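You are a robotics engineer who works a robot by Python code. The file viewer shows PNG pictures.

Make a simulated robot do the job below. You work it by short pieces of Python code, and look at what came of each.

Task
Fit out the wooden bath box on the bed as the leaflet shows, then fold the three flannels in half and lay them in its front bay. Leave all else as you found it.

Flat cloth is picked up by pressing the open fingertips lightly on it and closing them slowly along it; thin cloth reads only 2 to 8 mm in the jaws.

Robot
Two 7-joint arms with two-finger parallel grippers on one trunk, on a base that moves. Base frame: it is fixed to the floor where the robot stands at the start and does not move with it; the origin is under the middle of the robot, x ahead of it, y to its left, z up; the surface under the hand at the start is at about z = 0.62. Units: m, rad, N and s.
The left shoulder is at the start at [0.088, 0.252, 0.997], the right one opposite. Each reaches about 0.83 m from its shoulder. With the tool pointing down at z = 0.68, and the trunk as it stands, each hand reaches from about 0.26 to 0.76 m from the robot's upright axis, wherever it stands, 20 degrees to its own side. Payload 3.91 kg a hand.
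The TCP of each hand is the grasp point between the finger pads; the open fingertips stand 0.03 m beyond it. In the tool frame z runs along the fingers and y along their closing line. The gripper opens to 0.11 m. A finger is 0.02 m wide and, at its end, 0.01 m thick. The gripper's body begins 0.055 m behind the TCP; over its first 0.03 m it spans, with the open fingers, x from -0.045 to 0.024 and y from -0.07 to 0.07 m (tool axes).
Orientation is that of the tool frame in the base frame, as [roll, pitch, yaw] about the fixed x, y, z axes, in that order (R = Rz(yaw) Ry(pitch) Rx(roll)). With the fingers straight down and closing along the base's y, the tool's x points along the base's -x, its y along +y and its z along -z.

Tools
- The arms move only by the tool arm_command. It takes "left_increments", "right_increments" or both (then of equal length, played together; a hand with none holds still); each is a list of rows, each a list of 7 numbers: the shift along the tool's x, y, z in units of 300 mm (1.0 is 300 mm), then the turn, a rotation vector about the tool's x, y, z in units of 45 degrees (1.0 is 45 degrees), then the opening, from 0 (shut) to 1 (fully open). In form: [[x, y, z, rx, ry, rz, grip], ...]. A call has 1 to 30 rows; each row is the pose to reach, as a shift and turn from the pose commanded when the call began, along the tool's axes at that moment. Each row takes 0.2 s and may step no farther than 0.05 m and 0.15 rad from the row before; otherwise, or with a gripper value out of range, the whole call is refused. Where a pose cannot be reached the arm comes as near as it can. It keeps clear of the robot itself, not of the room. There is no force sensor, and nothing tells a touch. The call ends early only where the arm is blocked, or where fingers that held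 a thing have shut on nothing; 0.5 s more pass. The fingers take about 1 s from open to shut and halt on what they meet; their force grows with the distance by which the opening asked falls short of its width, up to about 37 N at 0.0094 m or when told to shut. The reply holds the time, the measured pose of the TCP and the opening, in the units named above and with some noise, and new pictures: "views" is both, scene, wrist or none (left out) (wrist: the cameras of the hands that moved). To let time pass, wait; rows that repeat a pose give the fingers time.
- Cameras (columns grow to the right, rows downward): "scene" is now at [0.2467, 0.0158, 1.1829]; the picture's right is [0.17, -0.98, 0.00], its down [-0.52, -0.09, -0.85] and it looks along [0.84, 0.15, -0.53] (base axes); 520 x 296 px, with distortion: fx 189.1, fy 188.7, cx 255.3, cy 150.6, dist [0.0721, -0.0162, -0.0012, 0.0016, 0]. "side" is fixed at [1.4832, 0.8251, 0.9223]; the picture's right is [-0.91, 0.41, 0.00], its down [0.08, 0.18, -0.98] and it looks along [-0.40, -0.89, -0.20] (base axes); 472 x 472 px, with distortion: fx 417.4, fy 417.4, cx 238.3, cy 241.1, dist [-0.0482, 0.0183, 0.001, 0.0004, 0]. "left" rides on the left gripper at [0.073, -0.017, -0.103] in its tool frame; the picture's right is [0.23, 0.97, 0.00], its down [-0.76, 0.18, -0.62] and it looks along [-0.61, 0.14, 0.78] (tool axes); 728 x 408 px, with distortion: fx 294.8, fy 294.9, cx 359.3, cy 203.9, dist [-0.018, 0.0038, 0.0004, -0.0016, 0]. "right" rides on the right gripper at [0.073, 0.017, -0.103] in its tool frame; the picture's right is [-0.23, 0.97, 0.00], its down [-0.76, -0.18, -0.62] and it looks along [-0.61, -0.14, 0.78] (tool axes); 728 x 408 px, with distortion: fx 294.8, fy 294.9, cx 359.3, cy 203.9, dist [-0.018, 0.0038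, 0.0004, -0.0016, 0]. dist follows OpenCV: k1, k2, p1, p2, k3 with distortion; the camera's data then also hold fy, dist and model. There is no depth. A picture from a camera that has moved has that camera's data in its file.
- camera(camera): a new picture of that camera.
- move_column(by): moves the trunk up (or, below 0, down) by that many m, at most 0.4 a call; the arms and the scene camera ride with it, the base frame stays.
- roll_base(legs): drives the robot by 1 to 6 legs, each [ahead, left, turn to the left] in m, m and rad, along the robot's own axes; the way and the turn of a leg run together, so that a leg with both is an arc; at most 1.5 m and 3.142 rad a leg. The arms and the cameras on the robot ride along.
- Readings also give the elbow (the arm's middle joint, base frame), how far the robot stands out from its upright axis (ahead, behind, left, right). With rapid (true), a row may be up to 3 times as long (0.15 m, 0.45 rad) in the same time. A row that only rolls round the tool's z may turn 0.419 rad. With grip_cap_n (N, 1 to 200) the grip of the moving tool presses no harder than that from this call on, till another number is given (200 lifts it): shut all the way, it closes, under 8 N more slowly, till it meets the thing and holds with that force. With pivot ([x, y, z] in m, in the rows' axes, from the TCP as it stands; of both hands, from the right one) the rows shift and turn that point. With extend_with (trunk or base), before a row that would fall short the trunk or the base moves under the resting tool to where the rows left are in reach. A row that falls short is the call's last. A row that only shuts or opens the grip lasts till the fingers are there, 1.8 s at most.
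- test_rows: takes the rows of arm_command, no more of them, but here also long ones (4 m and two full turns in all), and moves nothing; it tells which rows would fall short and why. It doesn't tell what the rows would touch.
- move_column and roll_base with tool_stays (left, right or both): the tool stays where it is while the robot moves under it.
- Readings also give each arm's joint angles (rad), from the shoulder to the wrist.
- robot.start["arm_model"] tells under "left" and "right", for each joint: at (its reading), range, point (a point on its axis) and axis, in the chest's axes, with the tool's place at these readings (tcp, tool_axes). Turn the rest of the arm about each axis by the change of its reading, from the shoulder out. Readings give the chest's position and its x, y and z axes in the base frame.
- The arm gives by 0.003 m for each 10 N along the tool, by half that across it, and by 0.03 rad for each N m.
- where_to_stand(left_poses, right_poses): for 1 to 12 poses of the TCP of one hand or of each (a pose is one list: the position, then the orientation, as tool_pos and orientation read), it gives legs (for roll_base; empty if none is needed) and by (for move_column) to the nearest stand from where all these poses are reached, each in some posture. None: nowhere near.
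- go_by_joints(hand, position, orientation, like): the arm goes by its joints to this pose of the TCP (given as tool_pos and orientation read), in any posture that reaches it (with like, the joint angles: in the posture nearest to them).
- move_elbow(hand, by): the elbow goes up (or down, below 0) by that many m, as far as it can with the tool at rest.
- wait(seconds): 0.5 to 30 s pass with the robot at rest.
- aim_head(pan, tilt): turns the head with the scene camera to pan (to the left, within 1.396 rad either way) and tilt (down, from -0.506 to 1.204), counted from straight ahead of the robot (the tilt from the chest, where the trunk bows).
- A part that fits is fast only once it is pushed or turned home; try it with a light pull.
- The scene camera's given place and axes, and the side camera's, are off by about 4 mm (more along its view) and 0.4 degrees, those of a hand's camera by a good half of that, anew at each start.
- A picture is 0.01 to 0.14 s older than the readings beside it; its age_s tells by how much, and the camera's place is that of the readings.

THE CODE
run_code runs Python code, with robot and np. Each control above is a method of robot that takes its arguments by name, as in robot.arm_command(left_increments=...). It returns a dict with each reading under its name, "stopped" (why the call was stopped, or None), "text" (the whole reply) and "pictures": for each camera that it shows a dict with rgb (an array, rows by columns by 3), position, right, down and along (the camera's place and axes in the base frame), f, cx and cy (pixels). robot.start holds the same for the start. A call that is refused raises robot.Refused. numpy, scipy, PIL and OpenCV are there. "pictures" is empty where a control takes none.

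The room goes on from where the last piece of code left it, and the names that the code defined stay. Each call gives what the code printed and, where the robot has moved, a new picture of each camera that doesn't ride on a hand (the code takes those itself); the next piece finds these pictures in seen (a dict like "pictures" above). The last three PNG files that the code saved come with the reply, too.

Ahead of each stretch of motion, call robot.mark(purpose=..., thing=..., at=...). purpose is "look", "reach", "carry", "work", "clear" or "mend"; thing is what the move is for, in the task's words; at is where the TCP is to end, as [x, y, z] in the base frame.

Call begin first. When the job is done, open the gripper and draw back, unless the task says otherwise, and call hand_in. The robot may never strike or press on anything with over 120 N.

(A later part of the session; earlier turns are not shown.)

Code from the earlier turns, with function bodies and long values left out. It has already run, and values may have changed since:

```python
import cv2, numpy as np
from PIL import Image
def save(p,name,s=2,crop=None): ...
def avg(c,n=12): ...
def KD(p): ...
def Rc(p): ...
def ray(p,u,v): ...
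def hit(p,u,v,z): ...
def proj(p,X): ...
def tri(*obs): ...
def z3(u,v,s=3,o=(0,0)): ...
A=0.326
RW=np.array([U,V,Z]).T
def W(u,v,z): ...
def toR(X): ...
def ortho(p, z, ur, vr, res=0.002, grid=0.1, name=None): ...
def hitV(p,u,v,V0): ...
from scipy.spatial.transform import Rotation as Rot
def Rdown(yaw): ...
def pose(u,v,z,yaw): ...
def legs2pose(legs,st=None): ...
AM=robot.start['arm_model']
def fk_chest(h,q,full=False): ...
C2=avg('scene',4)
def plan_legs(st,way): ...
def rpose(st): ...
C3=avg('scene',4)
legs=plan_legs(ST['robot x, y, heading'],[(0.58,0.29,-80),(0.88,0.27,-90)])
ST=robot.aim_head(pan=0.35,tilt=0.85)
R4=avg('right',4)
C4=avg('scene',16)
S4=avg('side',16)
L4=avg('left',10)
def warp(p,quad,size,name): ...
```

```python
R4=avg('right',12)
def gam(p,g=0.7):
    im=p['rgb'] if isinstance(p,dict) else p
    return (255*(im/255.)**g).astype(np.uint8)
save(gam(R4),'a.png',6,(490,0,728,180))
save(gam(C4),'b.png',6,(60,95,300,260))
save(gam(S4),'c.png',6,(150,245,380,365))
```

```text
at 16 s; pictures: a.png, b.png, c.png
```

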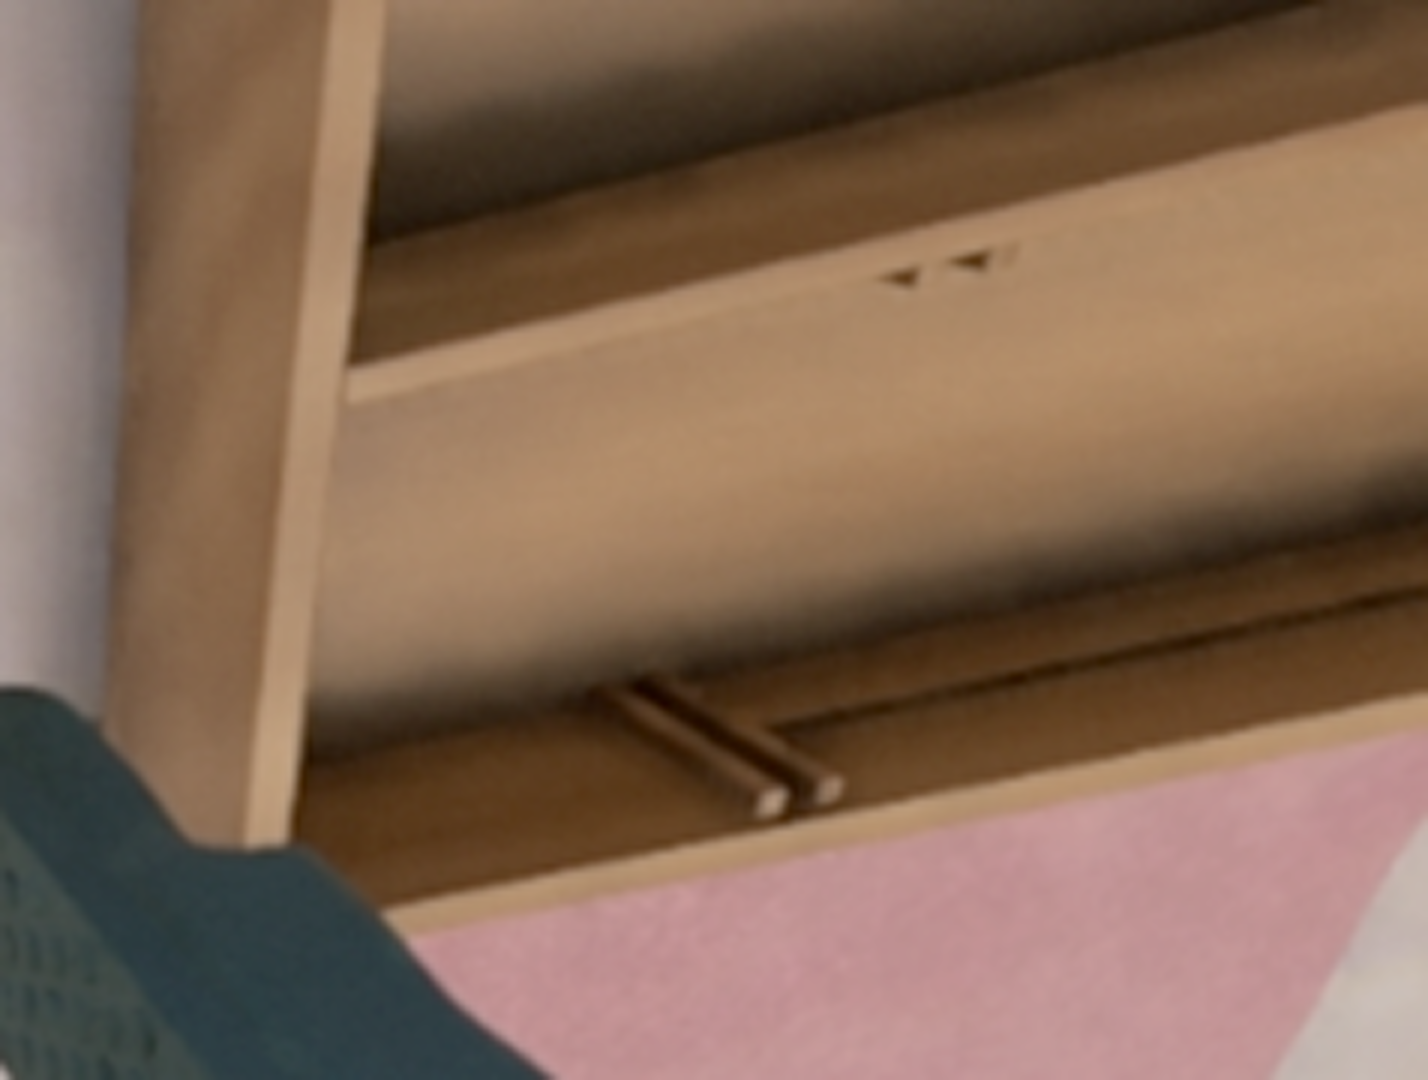

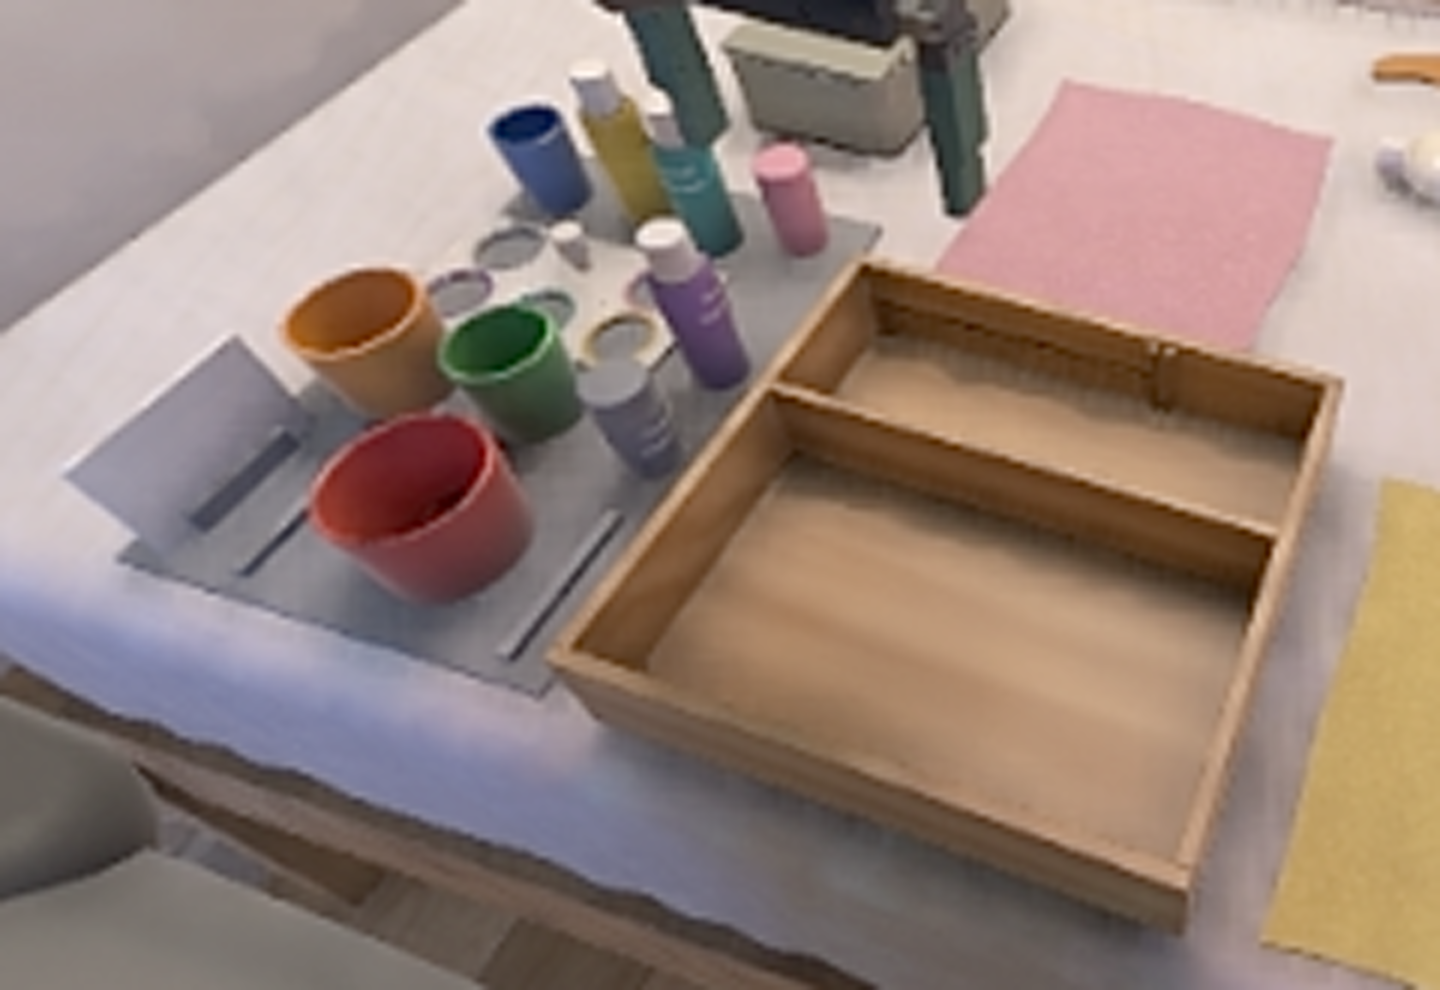

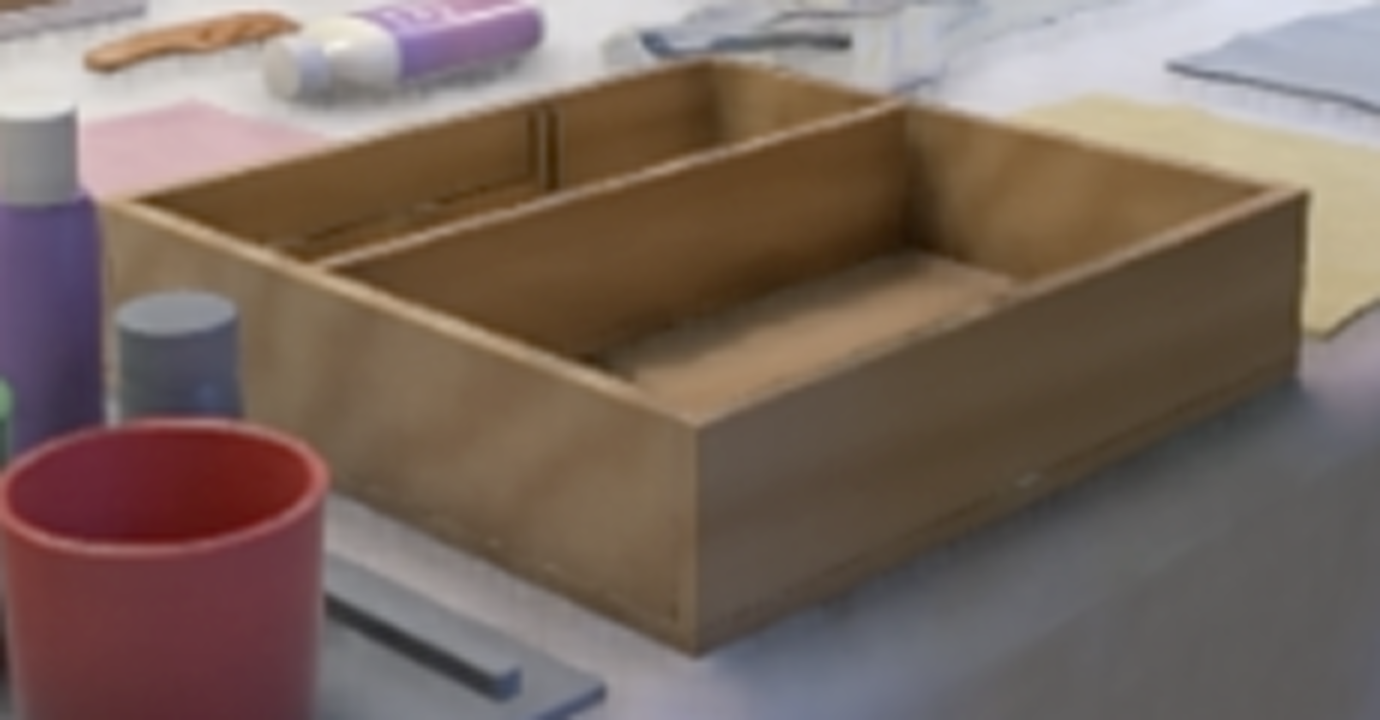

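```python
from scipy.optimize import least_squares
def corr(p,x):
    q=dict(p);R=Rot.from_rotvec(x[3:6]).as_matrix()@Rc(p)
    q['position']=np.array(p['position'])+x[:3];q['right'],q['down'],q['along']=R.T;return q
zc=lambda u,v:z3(u,v,6,(60,95)); zs=lambda u,v:z3(u,v,6,(150,245)); zp=lambda u,v:z3(u,v,6,(0,245))
zl=lambda u,v:z3(u,v,5,(440,0)); zb=lambda u,v:z3(u,v,4,(100,0)); zr=lambda u,v:z3(u,v,6,(490,0))
OBS={'C':{'FP':zc(548,659),'BP':zc(865,259),'BM':zc(1343,381),'FM':zc(1192,892),'FMb':zc(1185,935),'dn':zc(65,470),'df':zc(238,337),'dnb':zc(168,557),
 'tFP':zc(118,556),'tFM':zc(541,693),'tBM':zc(882,230),'tBP':zc(500,212),'purple':zc(661,234),'yellow':zc(590,72),'pink':zc(781,162),'grey':zc(612,381),'knob':zc(566,234),
 'ry':zc(620,341),'rp':zc(458,292),'rg':zc(509,247),'ribP':zc(1154,346),'ribM':zc(1170,350)},
 'S':{'FP':zs(696,430),'BM':zs(708,57),'FM':zs(1308,191),'FPb':zs(696,657),'FMb':zs(1298,380),'tFM':zs(605,690),'df':zp(424,546),'dn':zp(626,698),'dnb':zp(655,1058),
 'tFP':zp(560,1140),'tBP':zp(10,552),'yellow':zp(355,120),'teal':zp(568,91),'purple':zp(935,113),'pink':zp(713,187),'grey':zp(1077,315),'knob':zp(461,436),'pPF':zp(232,747),'pPB':zp(107,616)},
 'L':{'BM':zb(167,480),'BP':zb(1241,676),'iBM':zb(190,458),'iBP':zb(1225,652),'mMF':zb(82,8),'mMB':zb(89,38),'mPF':zb(1346,292),'mPB':zb(1337,319),'flM':zb(297,387),'flP':zb(1203,555),
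 'purple':zl(338,757),'grey':zl(420,312),'pink':zl(82,1075),'knob':zl(587,857),'ry':zl(420,595),'rt':zl(626,640),'rp':zl(823,679),'rg':zl(704,820),'pMF':zl(352,477),'pMB':zl(190,795),'tBP':zl(735,913),'tBM':z3(825,391,2)},
 'R':{'mMF':zr(349,371),'mMB':zr(345,407),'ribM':zr(770,800),'ribP':zr(826,787)}}
CAMS={'C':C4,'S':S4,'L':L4,'R':R4}
free=['dn','df','dnb','tFP','tFM','tBM','tBP','purple','yellow','teal','pink','grey','knob','ry','rt','rp','rg','pMF','pMB','pPF','pPB','ribP','ribM']
def boxpts(b):
    u0,v0,yaw,Lu,Lv,zt,t,vm,zb_,zf=b
    c,s=np.cos(yaw),np.sin(yaw)
    f=lambda a,bb,z:np.array([u0+c*a-s*bb,v0+s*a+c*bb,z])
    hu,hv=Lu/2,Lv/2
    return {'FP':f(hu,hv,zt),'FM':f(-hu,hv,zt),'BP':f(hu,-hv,zt),'BM':f(-hu,-hv,zt),'FPb':f(hu,hv,zb_),'FMb':f(-hu,hv,zb_),
     'iBM':f(-hu+t,-hv+t,zt),'iBP':f(hu-t,-hv+t,zt),'mMF':f(-hu+t,vm+t/2,zt),'mMB':f(-hu+t,vm-t/2,zt),'mPF':f(hu-t,vm+t/2,zt),'mPB':f(hu-t,vm-t/2,zt),'flM':f(-hu+t,-hv+t,zf),'flP':f(hu-t,-hv+t,zf)}
def unpack(x):
    b=x[:10];cs={k:corr(CAMS[k],x[10+6*i:16+6*i]) for i,k in enumerate(CAMS)}
    P_=boxpts(b);o=10+6*len(CAMS)
    for i,n in enumerate(free):P_[n]=x[o+3*i:o+3*i+3]
    return b,cs,P_
def res(x):
    b,cs,P_=unpack(x);r=[]
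    for k,o in OBS.items():
        r+=list(((proj(cs[k],np.array([RW@P_[n] for n in o]))-np.array(list(o.values())))/0.4).ravel())
    for i,k in enumerate(CAMS):
        s=(0.004,0.007) if k in 'CS' else (0.0025,0.005)
        r+=list(x[10+6*i:13+6*i]/s[0])+list(x[13+6*i:16+6*i]/s[1])
    pl=['ry','rt','rp','rg','pMF','pMB','pPF','pPB'];zm=np.mean([P_[n][2] for n in pl]);r+=[(P_[n][2]-zm)/0.0003 for n in pl]
    pl=['tFP','tFM','tBM','tBP'];zm=np.mean([P_[n][2] for n in pl]);r+=[(P_[n][2]-zm)/0.001 for n in pl]
    r+=[(P_['teal'][2]-P_['yellow'][2])/0.001,(P_['teal'][1]+0.385)/0.01]
    return np.array(r)
x0=np.r_[[1.086,-0.228,0,0.292,0.267,0.683,0.006,-0.03,0.62,0.625],np.zeros(24),np.tile([1.35,-0.28,0.65],len(free))]
sol=least_squares(res,x0,loss='soft_l1');b,cs,PT=unpack(sol.x)
print(b,np.sqrt(np.mean(sol.fun**2)))
for i,k in enumerate(CAMS):print(k,sol.x[10+6*i:16+6*i])
for n in PT:print(n,PT[n])
for k,o in OBS.items(): print(k,{n:np.round(proj(cs[k],RW@PT[n])[0]-o[n],1).tolist() for n in o})
```

```text
[ 1.0867 -0.2303  0.0035  0.294   0.2682  0.6819  0.0067 -0.0302  0.6194
  0.6247] 3.1669974542419537
C [-0.0001  0.0007 -0.0025 -0.0092  0.0031  0.0036]
S [-0.0018 -0.0002 -0.002   0.002   0.0002  0.0003]
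L [ 0.0022 -0.0015  0.0008  0.0057 -0.0011 -0.0001]
R [-0.0012  0.0018  0.0008  0.0007 -0.0009 -0.0004]
FP [ 1.2333 -0.0957  0.6819]
FM [ 0.9393 -0.0967  0.6819]
BP [ 1.2342 -0.3638  0.6819]
BM [ 0.9402 -0.3649  0.6819]
FPb [ 1.2333 -0.0957  0.6194]
FMb [ 0.9393 -0.0967  0.6194]
iBM [ 0.9469 -0.3582  0.6819]
iBP [ 1.2275 -0.3572  0.6819]
mMF [ 0.9465 -0.2577  0.6819]
mMB [ 0.9465 -0.2644  0.6819]
mPF [ 1.2272 -0.2567  0.6819]
mPB [ 1.2272 -0.2634  0.6819]
flM [ 0.9469 -0.3582  0.6247]
flP [ 1.2275 -0.3572  0.6247]
dn [ 1.4892 -0.1003  0.6982]
df [ 1.4906 -0.1918  0.6975]
dnb [ 1.4897 -0.099   0.6241]
tFP [ 1.5127 -0.0906  0.6224]
tFM [ 1.2657 -0.0964  0.6221]
tBM [ 1.273  -0.4423  0.6221]
tBP [ 1.5247 -0.3724  0.6219]
purple [ 1.2992 -0.2961  0.7373]
yellow [ 1.4243 -0.4031  0.7365]
teal [ 1.3655 -0.3917  0.7367]
pink [ 1.3113 -0.4118  0.6924]
grey [ 1.2976 -0.229   0.693 ]
knob [ 1.4266 -0.3387  0.6612]
ry [ 1.3661 -0.294   0.6326]
rt [ 1.4238 -0.2935  0.6326]
rp [ 1.4808 -0.292   0.6326]
rg [ 1.4784 -0.3353  0.6326]
pMF [ 1.3348 -0.2715  0.6326]
pMB [ 1.3357 -0.3581  0.6326]
pPF [ 1.5146 -0.2591  0.6326]
pPB [ 1.5162 -0.35    0.6326]
ribP [ 1.0479 -0.3607  0.673 ]
ribM [ 1.0385 -0.3612  0.6727]
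C {'FP': [-0.1, 0.0], 'BP': [-1.0, -0.7], 'BM': [0.3, 0.0], 'FM': [-0.6, -0.5], 'FMb': [0.1, 0.0], 'dn': [0.0, 0.3], 'df': [-0.1, -0.6], 'dnb': [-0.0, -0.0], 'tFP': [0.1, 0.6], 'tFM': [0.0, 0.2], 'tBM': [0.3, -0.2], 'tBP': [-0.4, -0.6], 'purple': [0.1, 0.1], 'yellow': [-0.0, 0.1], 'pink': [0.3, 0.1], 'grey': [0.0, 0.2], 'knob': [-0.0, -0.4], 'ry': [0.1, -0.6], 'rp': [-0.1, 0.3], 'rg': [0.3, 0.3], 'ribP': [-0.0, 0.2], 'ribM': [-0.0, 0.2]}
S {'FP': [0.7, -0.1], 'BM': [0.5, 0.1], 'FM': [-0.1, 1.0], 'FPb': [0.1, 0.3], 'FMb': [-0.5, -0.7], 'tFM': [-0.1, -0.1], 'df': [0.1, 0.1], 'dn': [-0.1, -0.1], 'dnb': [0.0, 0.0], 'tFP': [-0.1, -0.0], 'tBP': [6.9, 13.8], 'yellow': [-0.0, -0.1], 'teal': [0.0, 0.1], 'purple': [-0.4, -0.3], 'pink': [-0.2, -0.2], 'grey': [0.2, 0.0], 'knob': [-0.5, -0.3], 'pPF': [0.0, -0.0], 'pPB': [0.0, 0.0]}
L {'BM': [0.4, -0.1], 'BP': [-0.6, -0.6], 'iBM': [-0.1, 0.6], 'iBP': [-0.3, -0.5], 'mMF': [-0.5, -0.3], 'mMB': [-0.0, 1.4], 'mPF': [0.7, 0.0], 'mPB': [0.5, 0.4], 'flM': [0.1, -0.2], 'flP': [-0.3, 1.4], 'purple': [-0.1, -0.2], 'grey': [0.1, 0.1], 'pink': [0.0, -0.1], 'knob': [-0.2, -0.9], 'ry': [0.0, -0.1], 'rt': [0.0, 0.0], 'rp': [-0.0, 0.1], 'rg': [0.1, 0.1], 'pMF': [0.0, 0.0], 'pMB': [0.0, 0.0], 'tBP': [0.1, 4.4], 'tBM': [0.1, -0.1]}
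R {'mMF': [0.0, -1.0], 'mMB': [-0.1, 0.3], 'ribM': [0.0, 0.1], 'ribP': [0.0, 0.1]}
at 16 s; pictures: none, as the robot has not moved
```

```python
save(gam(S4,0.5),'a.png',8,(340,340,472,472))
SC=cs['S']
for z in [0.05,0.1,0.15,0.2,0.25]:
    print(z,toR(hit(SC,433,458,z)),toR(hit(SC,448,428,z)))
def cur(h,st=None):
    st=st or ST
    return np.array(st[h+'_tool_pos']),Rot.from_euler('xyz',st[h+'_orientation']).as_matrix()
def rows_to(p0,R0,ps,Rs,gs):
    rows=[]
    for p,R,g in zip(ps,Rs,gs):
        rows.append([float(x) for x in list(R0.T@(p-p0)/0.3)+list(Rot.from_matrix(R0.T@R).as_rotvec()/(np.pi/4))+[g]])
    return rows
def test(h,way):
    p0,R0=cur(h)
    rows=rows_to(p0,R0,[W(*w[:3]) for w in way],[Rdown(np.radians(w[3])) for w in way],[1]*len(way))
    r=robot.test_rows(**{h+'_increments':rows});print(r['text']);return r
r=test('left',[(1.49,-0.146,0.8,-90),(1.49,-0.146,0.69,-90)])
r=test('left',[(1.48,-0.405,0.8,-90),(1.48,-0.405,0.68,-90)])
r=test('left',[(1.043,-0.31,0.8,-90),(1.043,-0.31,0.69,-90)])
print(r.keys())
```

```text
0.05 [ 0.5305 -0.0691  0.05  ] [ 0.3552 -0.0926  0.05  ]
0.1 [ 0.5959 -0.0475  0.1   ] [ 0.4306 -0.0697  0.1   ]
0.15 [ 0.6612 -0.0259  0.15  ] [ 0.506  -0.0467  0.15  ]
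0.2 [ 0.7265 -0.0043  0.2   ] [ 0.5814 -0.0237  0.2   ]
0.25 [0.7918 0.0173 0.25  ] [ 0.6567 -0.0008  0.25  ]
left hand would fall short: row 1, 2 (row 1: joint 7 at its end (1 is at the shoulder); short by 0.036 m and 0.0 rad; another posture of the arm reaches the last pose; with extend_with the robot looks for a place from which the rows are in reach)
left hand would fall short: row 1, 2 (row 1: joint 7 at its end (1 is at the shoulder); short by 0.124 m and 0.0 rad; the last pose is in reach with the trunk moved by -0.15 m; with extend_with the robot looks for a place from which the rows are in reach)
every row is in reach
dict_keys(['stopped', 'text', 'every row is in reach', 'pictures'])
at 16 s; pictures: scene, side, a.png
```

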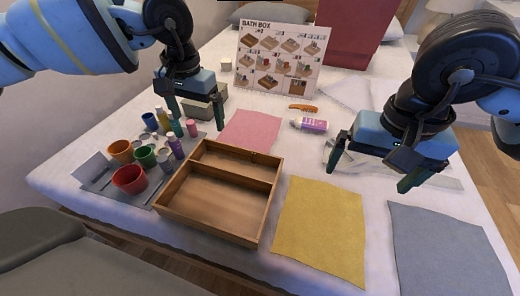

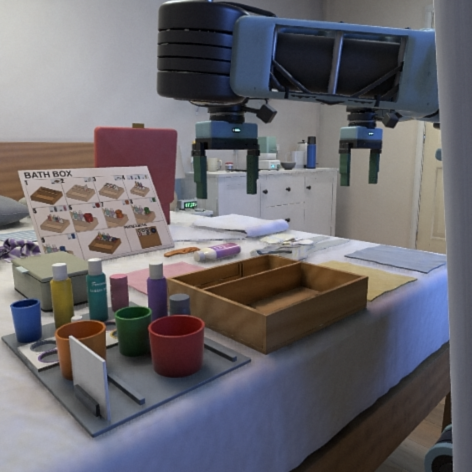

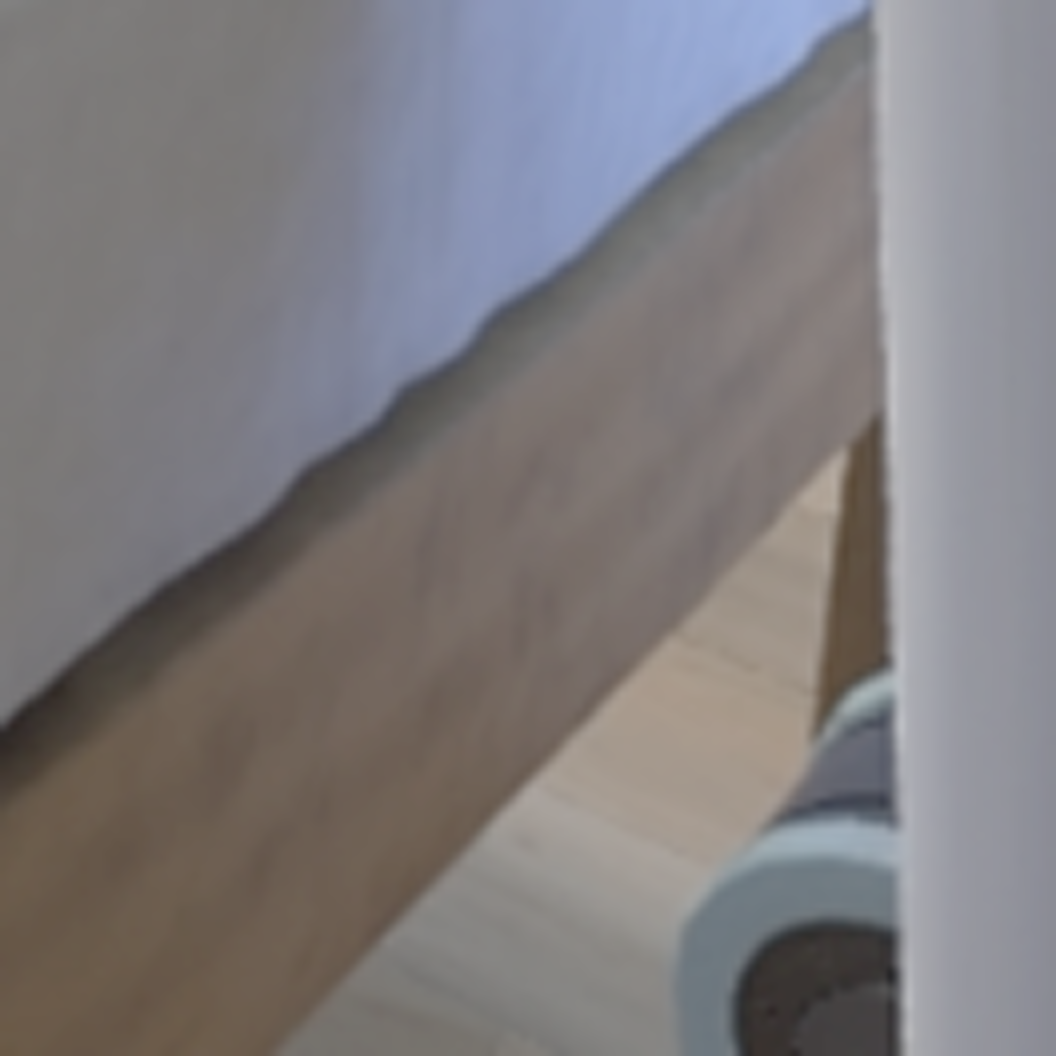

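```python
def chest_for(u,v,hd):
    H=np.radians(hd)+A;Rz=Rot.from_euler('z',H).as_matrix()
    Ca0=np.array([[0.8102,0,-0.5862],[0,1,0],[0.5862,0,0.8102]]).T
    return W(u,v,0)+Rz@np.array([0.0693,0,1.009]),Rz@Ca0
def ik(h,Cp,Ca,p,R,q0,n=150):
    q=np.array(q0,float);rg=np.array(AM[h]['range'])
    pt=Ca.T@(p-Cp);Rt=Ca.T@R
    for it in range(n):
        T,Rr,pts,ax=fk_chest(h,q,True)
        e=np.r_[pt-T,0.3*Rot.from_matrix(Rt@Rr.T).as_rotvec()]
        if np.linalg.norm(e)<2e-4:break
        J=np.vstack([np.cross(ax,T-pts).T,0.3*ax.T])
        dq=J.T@np.linalg.solve(J@J.T+1e-4*np.eye(6),e)
        q=np.clip(q+dq*min(1,0.2/np.abs(dq).max()),rg[:,0],rg[:,1])
    return q,np.linalg.norm(e),toR(Cp+Ca@pts[3])
def sim(h,stance,way,q=None,steps=8):
    Cp,Ca=chest_for(*stance);q=np.array(ST[h+'_joint angles']) if q is None else q
    T,Rr=fk_chest(h,q);p=toR(Cp+Ca@T);Rw=Ca@Rr;y=np.degrees(np.arctan2(*(-toR(Rw[:,0]))[[1,0]]));last=np.r_[p,y]
    for w in way:
        w=np.array(w,float)
        for s in np.linspace(0,1,steps+1)[1:]:
            x=last+(w-last)*s;q,e,el=ik(h,Cp,Ca,W(*x[:3]),Rdown(np.radians(x[3])),q)
        last=w;print(w,'err %.4f'%e,np.round(q,2),'elbow',np.round(el,2))
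way=[(1.49,-0.146,0.8,90),(1.49,-0.146,0.69,90),(1.043,-0.31,0.70,90),(1.427,-0.339,0.667,90),(1.14,-0.29,0.7,-90),(1.424,-0.403,0.745,-45),(1.424,-0.403,0.86,-45),(1.31,-0.412,0.70,-45),(1.48,-0.405,0.70,-45),(1.48,-0.405,0.82,-45),(0.993,-0.31,0.71,-45)]
for stance in [(0.90,0.235,-100),(0.92,0.235,-95)]:
    print(stance);sim('left',stance,way)
```

```text
(0.9, 0.235, -100)
[ 1.49  -0.146  0.8   90.   ] err 0.0002 [ 2.27  2.   -1.63  1.83 -1.6   1.58  0.01] elbow [1.46 0.16 0.99]
[ 1.49  -0.146  0.69  90.   ] err 0.0000 [ 2.23  1.94 -1.95  1.77 -1.65  1.24  0.02] elbow [1.47 0.14 0.98]
[ 1.043 -0.31   0.7   90.   ] err 0.0001 [ 2.2   0.8  -1.9   1.82 -1.65  1.25  1.21] elbow [ 1.3  -0.18  0.99]
[ 1.427 -0.339  0.667 90.   ] err 0.0001 [ 2.14  1.32 -1.96  1.26 -1.44  1.15  0.1 ] elbow [ 1.42 -0.06  0.98]
[  1.14  -0.29   0.7  -90.  ] err 0.0002 [ 2.24  1.08 -1.96  1.94 -1.68  1.24 -2.09] elbow [ 1.38 -0.12  0.99]
[  1.424  -0.403   0.745 -45.   ] err 0.0001 [ 2.26  1.15 -1.91  1.   -1.4   1.35 -2.36] elbow [ 1.39 -0.1   1.  ]
[  1.424  -0.403   0.86  -45.   ] err 0.0000 [ 2.49  1.16 -1.87  1.01 -1.46  1.61 -2.35] elbow [ 1.4  -0.1   1.03]
[  1.31   -0.412   0.7   -45.   ] err 0.0000 [ 2.2   1.06 -1.93  1.22 -1.44  1.24 -2.04] elbow [ 1.37 -0.13  0.99]
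[  1.48   -0.405   0.7   -45.   ] err 0.0001 [ 2.08  1.05 -1.88  0.62 -1.27  1.29 -2.64] elbow [ 1.37 -0.13  0.97]
[  1.48   -0.405   0.82  -45.   ] err 0.0000 [ 2.38  1.11 -1.89  0.74 -1.4   1.52 -2.57] elbow [ 1.39 -0.11  1.02]
[  0.993  -0.31    0.71  -45.   ] err 0.0000 [ 2.25  0.66 -1.93  1.78 -1.6   1.24 -1.07] elbow [ 1.26 -0.2   1.  ]
(0.92, 0.235, -95)
[ 1.49  -0.146  0.8   90.   ] err 0.0000 [ 2.25  1.85 -1.63  1.88 -1.59  1.57  0.12] elbow [1.5  0.16 0.99]
[ 1.49  -0.146  0.69  90.   ] err 0.0000 [ 2.15  1.79 -1.89  1.81 -1.65  1.21  0.13] elbow [1.5  0.14 0.99]
[ 1.043 -0.31   0.7   90.   ] err 0.0001 [ 2.13  0.62 -1.8   1.71 -1.66  1.31  1.19] elbow [ 1.31 -0.17  0.97]
[ 1.427 -0.339  0.667 90.   ] err 0.0001 [ 2.07  1.17 -1.83  1.25 -1.5   1.19  0.16] elbow [ 1.44 -0.05  0.97]
[  1.14  -0.29   0.7  -90.  ] err 0.0002 [ 2.17  0.89 -1.87  1.86 -1.68  1.27 -2.07] elbow [ 1.38 -0.12  0.98]
[  1.424  -0.403   0.745 -45.   ] err 0.0001 [ 2.2   1.   -1.81  0.97 -1.43  1.38 -2.31] elbow [ 1.41 -0.1   0.99]
[  1.424  -0.403   0.86  -45.   ] err 0.0000 [ 2.41  1.   -1.78  0.98 -1.46  1.61 -2.31] elbow [ 1.41 -0.1   1.03]
[  1.31   -0.412   0.7   -45.   ] err 0.0000 [ 2.14  0.89 -1.83  1.15 -1.48  1.28 -2.01] elbow [ 1.38 -0.12  0.98]
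[  1.48   -0.405   0.7   -45.   ] err 0.0001 [ 2.06  0.9  -1.78  0.6  -1.36  1.32 -2.58] elbow [ 1.38 -0.12  0.96]
[  1.48   -0.405   0.82  -45.   ] err 0.0000 [ 2.32  0.96 -1.79  0.72 -1.43  1.54 -2.52] elbow [ 1.4  -0.11  1.02]
[  0.993  -0.31    0.71  -45.   ] err 0.0000 [ 2.18  0.48 -1.84  1.64 -1.61  1.3  -1.1 ] elbow [ 1.26 -0.19  0.98]
at 16 s; pictures: none, as the robot has not moved
```

```python
from scipy.spatial.transform import Slerp
from scipy.interpolate import PchipInterpolator
GR={'left':1.0,'right':1.0}; CMD={}
def Rt(yaw,pitch=0,roll=0):
    # yaw in deg (room); pitch about tool y, roll about tool x
    return Rdown(np.radians(yaw))@Rot.from_euler('yx',[pitch,roll],degrees=True).as_matrix()
def path(p0,R0,g0,way,vmax,wmax,n=None,rnd=0.03,ease=True):
    Ps=[p0]+[W(*w[0]) for w in way];Rs=[R0];Gs=[g0]
    for w in way:
        Rs.append(Rs[-1] if w[1] is None else (Rt(w[1]) if np.isscalar(w[1]) else w[1]))
        Gs.append(Gs[-1] if len(w)<3 or w[2] is None else w[2]/0.11)
    seg=[]
    for i in range(1,len(Ps)):
        vm=way[i-1][3] if len(way[i-1])>3 else vmax
        seg.append(max(np.linalg.norm(Ps[i]-Ps[i-1])/vm,Rot.from_matrix(Rs[i-1].T@Rs[i]).magnitude()/wmax,0.3))
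    t=np.r_[0,np.cumsum(seg)];T=t[-1]
    N=600;tt=np.linspace(0,T,N)
    PP=np.array([np.interp(tt,t,[p[k] for p in Ps]) for k in range(3)]).T
    k=int(min(0.6,min(seg)*0.45)/T*N)
    if k>0 and len(way)>1:
        ext=np.vstack([2*PP[0]-PP[k:0:-1],PP,2*PP[-1]-PP[-2:-k-2:-1]])
        PP=np.array([np.convolve(ext[:,j],np.ones(2*k+1)/(2*k+1),'valid') for j in range(3)]).T
    if n is None:n=int(np.ceil(T+(1.0 if ease and T>1.5 else 0)))
    w_=np.ones(n)
    if ease and n>2:w_[0]=w_[-1]=0.5
    s=np.cumsum(w_)/w_.sum()*T;s=np.clip(s,0,T)
    sl=Slerp(t,Rot.from_matrix(np.array(Rs)))
    ps=np.array([np.interp(s,tt,PP[:,j]) for j in range(3)]).T
    return ps,sl(s).as_matrix(),np.clip(np.interp(s,t,Gs),0,1),n
def brief(h):
    p,R=cur(h);y=np.degrees(np.arctan2(*(-toR(R[:,0]))[[1,0]]))
    print(h,'t',ST['time'],'pos',toR(p),'yaw %.1f'%y,'zax',toR(R[:,2]),'grip',ST[h+'_grip_width'],'q',ST[h+'_joint angles'],'elbow',np.round(toR(ST[h+'_elbow']),2),'chest',ST['chest position'][2],'stopped',ST['stopped'])
def go(left=None,right=None,vmax=0.035,wmax=0.14,hold=0,fromcmd=False,dry=False,**kw):
    global ST
    hs={h:w for h,w in (('left',left),('right',right)) if w}
    st={h:(CMD[h] if fromcmd and h in CMD else cur(h)) for h in hs}
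    n=max(path(*st[h],GR[h],hs[h],vmax,wmax)[3] for h in hs)
    tr={h:path(*st[h],GR[h],hs[h],vmax,wmax,n) for h in hs}
    assert n+hold<=30,n
    args={}
    for h in hs:
        rows=rows_to(*st[h],*tr[h][:3]);rows+=[rows[-1]]*hold;args[h+'_increments']=rows
    t=robot.test_rows(**args)
    if dry or not t.get('every row is in reach',False) and 'every row is in reach' not in t['text']:
        print('TEST',n,t['text'])
        if dry: return
        raise RuntimeError('not in reach')
    ST=robot.arm_command(views='none',**args,**kw)
    for h in hs:
        GR[h]=float(tr[h][2][-1]);CMD[h]=(tr[h][0][-1],tr[h][1][-1]);brief(h)
    if ST['stopped']:print(ST['text'])
def grip(w,hands=('left',),steps=1,hold=0,**kw):
    global ST
    args={}
    for h in hands:
        gs=list(np.linspace(GR[h],w/0.11,steps+1)[1:])+[w/0.11]*hold
        args[h+'_increments']=[[0,0,0,0,0,0,float(g)] for g in gs];GR[h]=w/0.11
    ST=robot.arm_command(views='none',**args,**kw)
    for h in hands:brief(h)
def shot(c,n=8):
    p=avg(c,n)
    if c in('left','right'):p['tool']=cur(c)
    return p
robot.mark(purpose="reach",thing="divider",at=list(W(1.49,-0.146,0.695)))
ST=robot.roll_base(legs=plan_legs(ST['robot x, y, heading'],[(0.90,0.235,-100)]));print(rpose(ST),ST['stopped']);brief('left')
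go(left=[((1.39,-0.25,0.83),0,0.08)])
L5=shot('left');save(L5,'left.png',2)
```

```text
(0.902, 0.234, -99.8) None
left t 17.0 pos [ 1.0867 -0.3348  0.8755] yaw -100.1 zax [-0.0003 -0.005  -1.    ] grip 0.11 q [2.32, 0.92, -1.529, 1.796, -1.47, 1.686, -2.257] elbow [ 1.34 -0.16  1.03] chest 1.009 stopped None
left t 20.2 pos [ 1.3899 -0.25    0.83  ] yaw 0.0 zax [-0.002  -0.0004 -1.    ] grip 0.08 q [2.169, 1.672, -1.477, 1.834, -1.548, 1.634, -1.23] elbow [1.46 0.05 1.  ] chest 1.009 stopped None
at 20 s; pictures: scene, side, left.png
```

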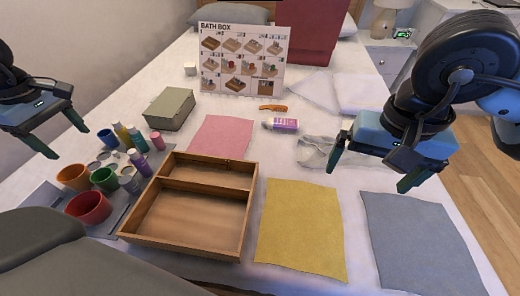

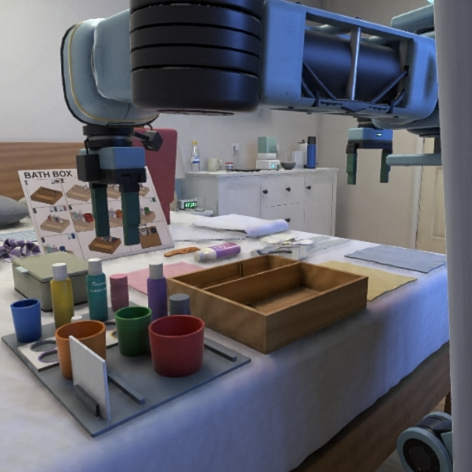

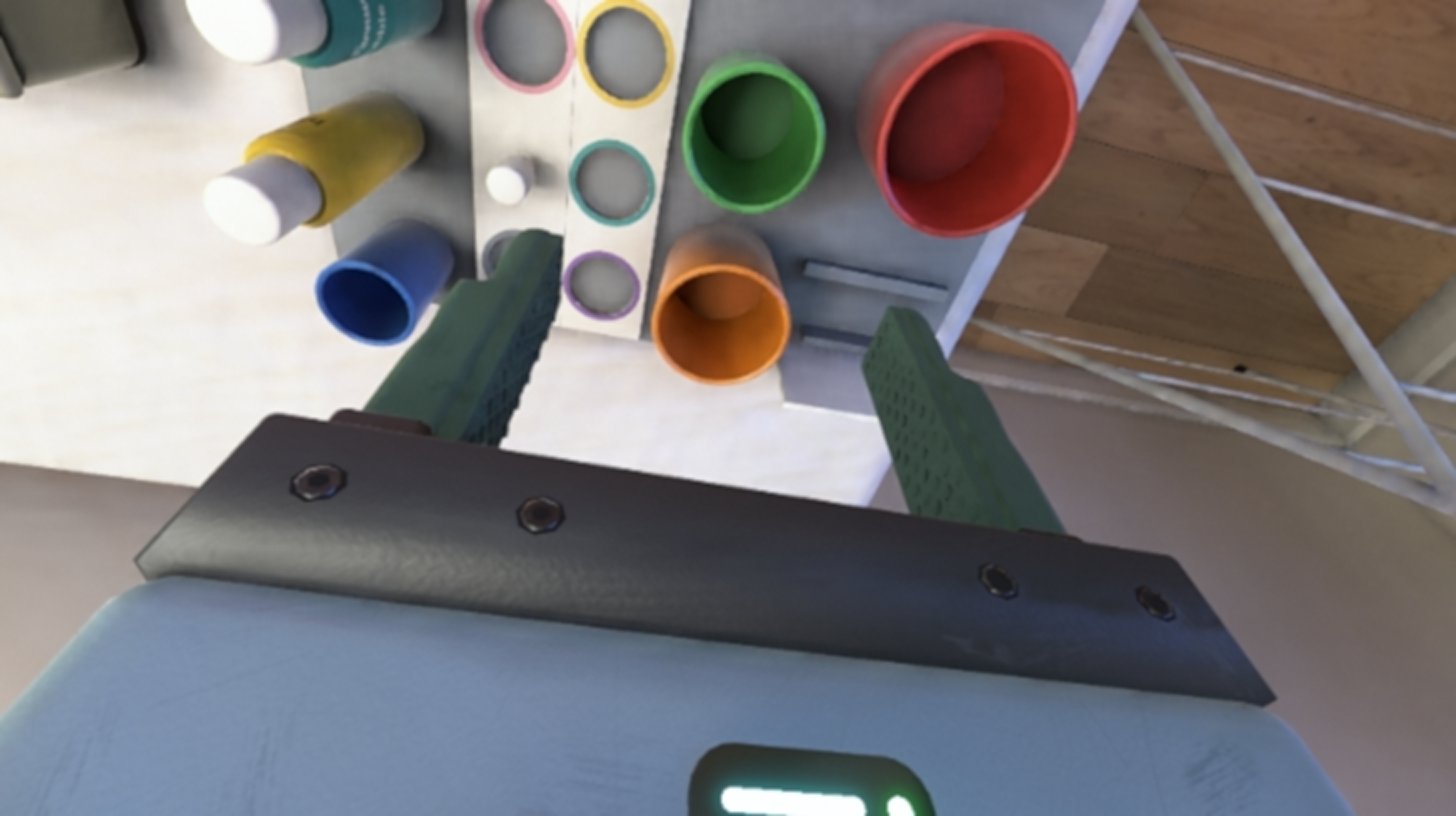

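```python
C5=avg('scene',10)
go(left=[((1.47,-0.165,0.79),65,0.05),((1.49,-0.146,0.745),90,0.036)])
L6=shot('left');save(L6,'left.png',2)
S6=avg('side',8);save(S6,'a.png',5,(0,200,260,445))
```

```text
left t 23.3 pos [ 1.4903 -0.1464  0.7446] yaw 89.8 zax [-0.0016  0.     -1.    ] grip 0.035 q [2.173, 1.995, -1.728, 1.829, -1.604, 1.391, 0.01] elbow [1.47 0.16 0.99] chest 1.004 stopped None
at 23 s; pictures: scene, side, left.png, a.png
```

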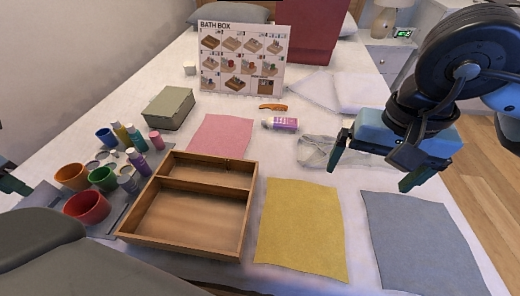

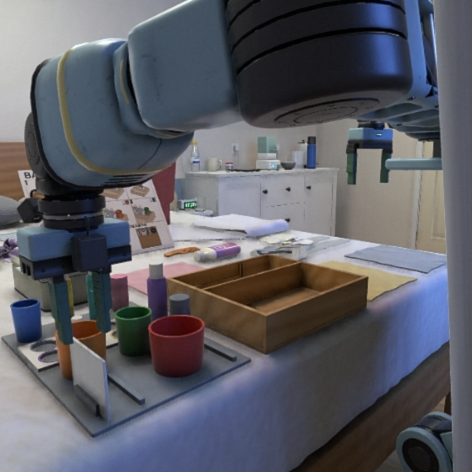

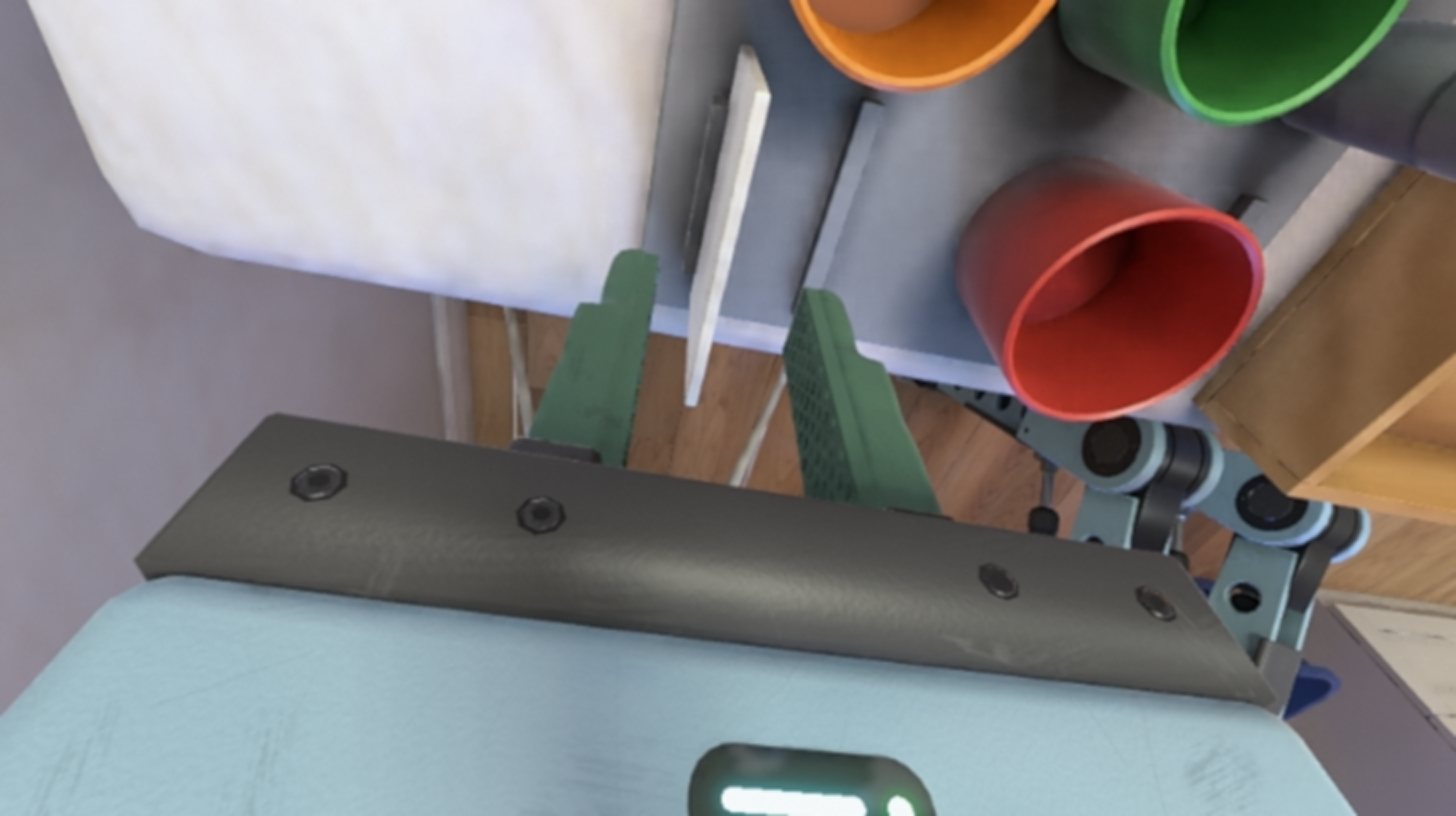

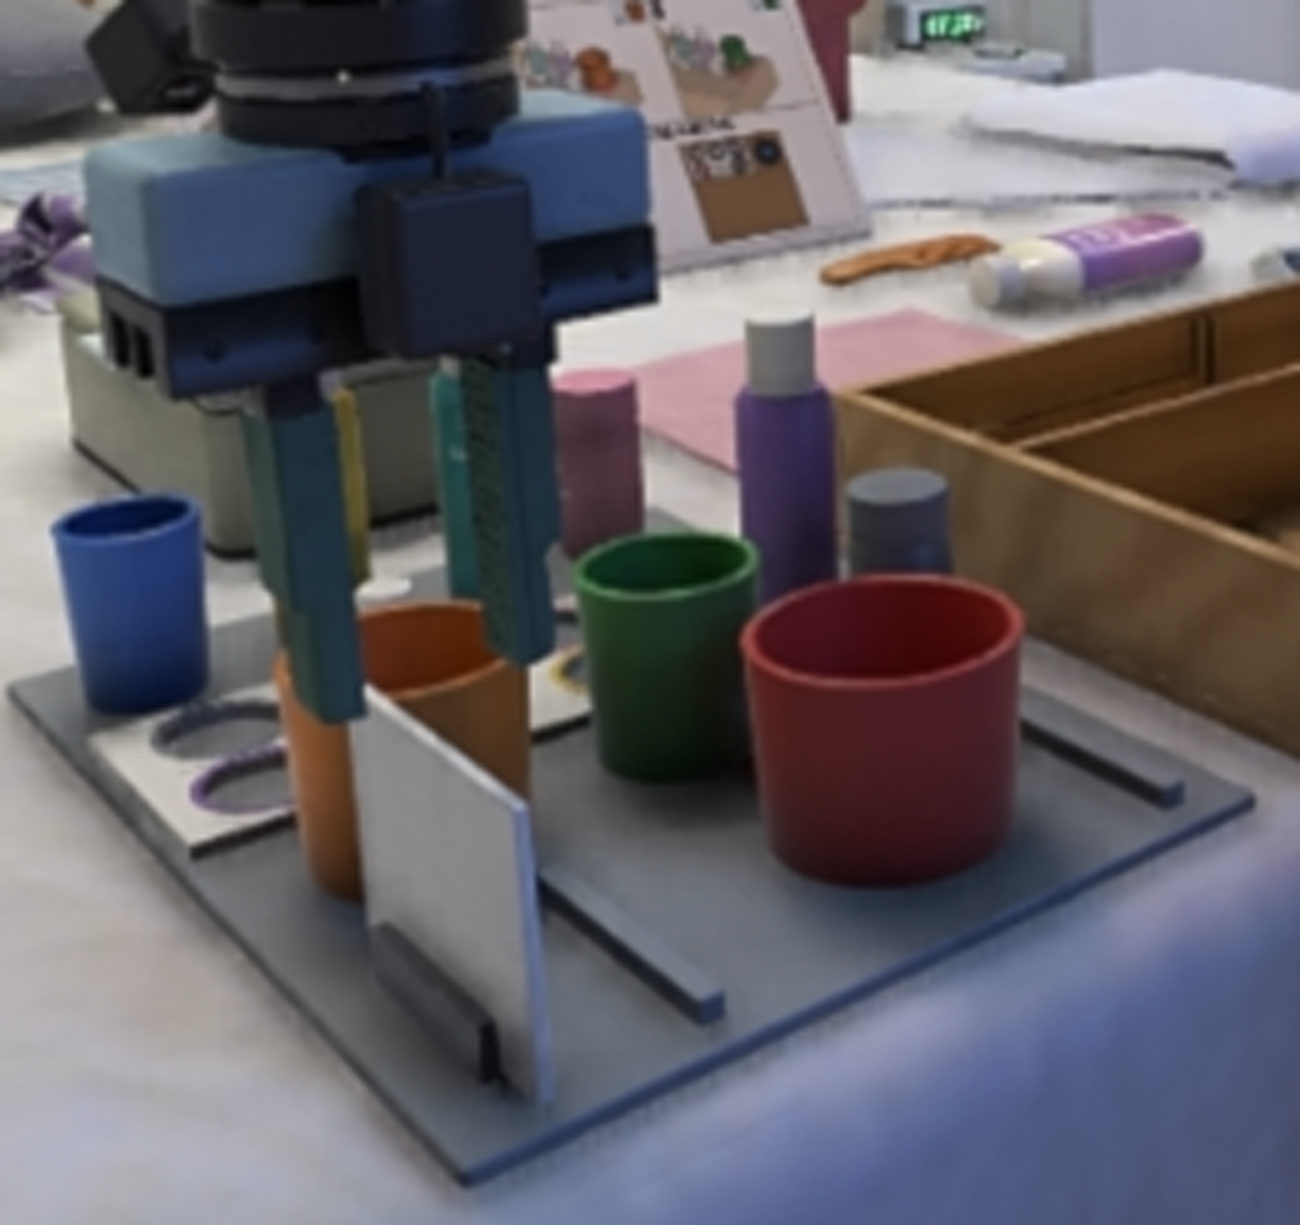

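```python
print('knee hub',[toR(x) if i==0 else x for i,x in enumerate(tri((L6,*z3(1112,447,2)),(S6,418,452)))])
def toolpts(p,X):
    t,R=p['tool'];return np.array(X)@R.T+t
def overlay(p,name,s,crop,lines=(),pts=(),g=1.0):
    im=gam(p,g)[crop[1]:crop[3],crop[0]:crop[2]]
    im=cv2.resize(np.ascontiguousarray(im),None,fx=s,fy=s,interpolation=cv2.INTER_CUBIC)
    f=lambda X:((proj(p,X)-crop[:2]+.5)*s-.5)
    for L_ in lines:
        L_=np.array(L_);L_=np.vstack([np.linspace(a,b_,8) for a,b_ in zip(L_[:-1],L_[1:])])
        cv2.polylines(im,[np.round(f(L_)*8).astype(np.int32)],False,(255,0,255),1,cv2.LINE_AA,3)
    for X in pts:
        c=f(X)[0];cv2.drawMarker(im,(int(round(c[0])),int(round(c[1]))),(255,0,0),cv2.MARKER_CROSS,12,1)
    Image.fromarray(im).save(name)
def fingers(p,w):
    return [toolpts(p,[[0.01,s*w/2,-0.03],[0.01,s*w/2,0.03],[-0.01,s*w/2,0.03],[-0.01,s*w/2,-0.03]]) for s in (-1,1)]
div=[W(1.4892,-0.1003,0.6982),W(1.4906,-0.1918,0.6975),W(1.4906,-0.1918,0.623),W(1.4897,-0.099,0.6241)]
overlay(L6,'a.png',6,(270,10,480,240),fingers(L6,0.035)+[div])
overlay(L5,'b.png',5,(200,100,520,260),fingers(L5,0.08))
print(L6['tool'],L6['position'])
```

```text
knee hub [array([1.0405, 0.0711, 0.431 ]), [0.0064, 0.0064]]
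(array([1.4587, 0.3386, 0.7446]), array([[ 0.3172, -0.9484, -0.0015],
       [-0.9484, -0.3172, -0.0005],
       [-0.    ,  0.0016, -1.    ]])) [1.4981 0.2753 0.8472]
at 23 s; pictures: a.png, b.png
```

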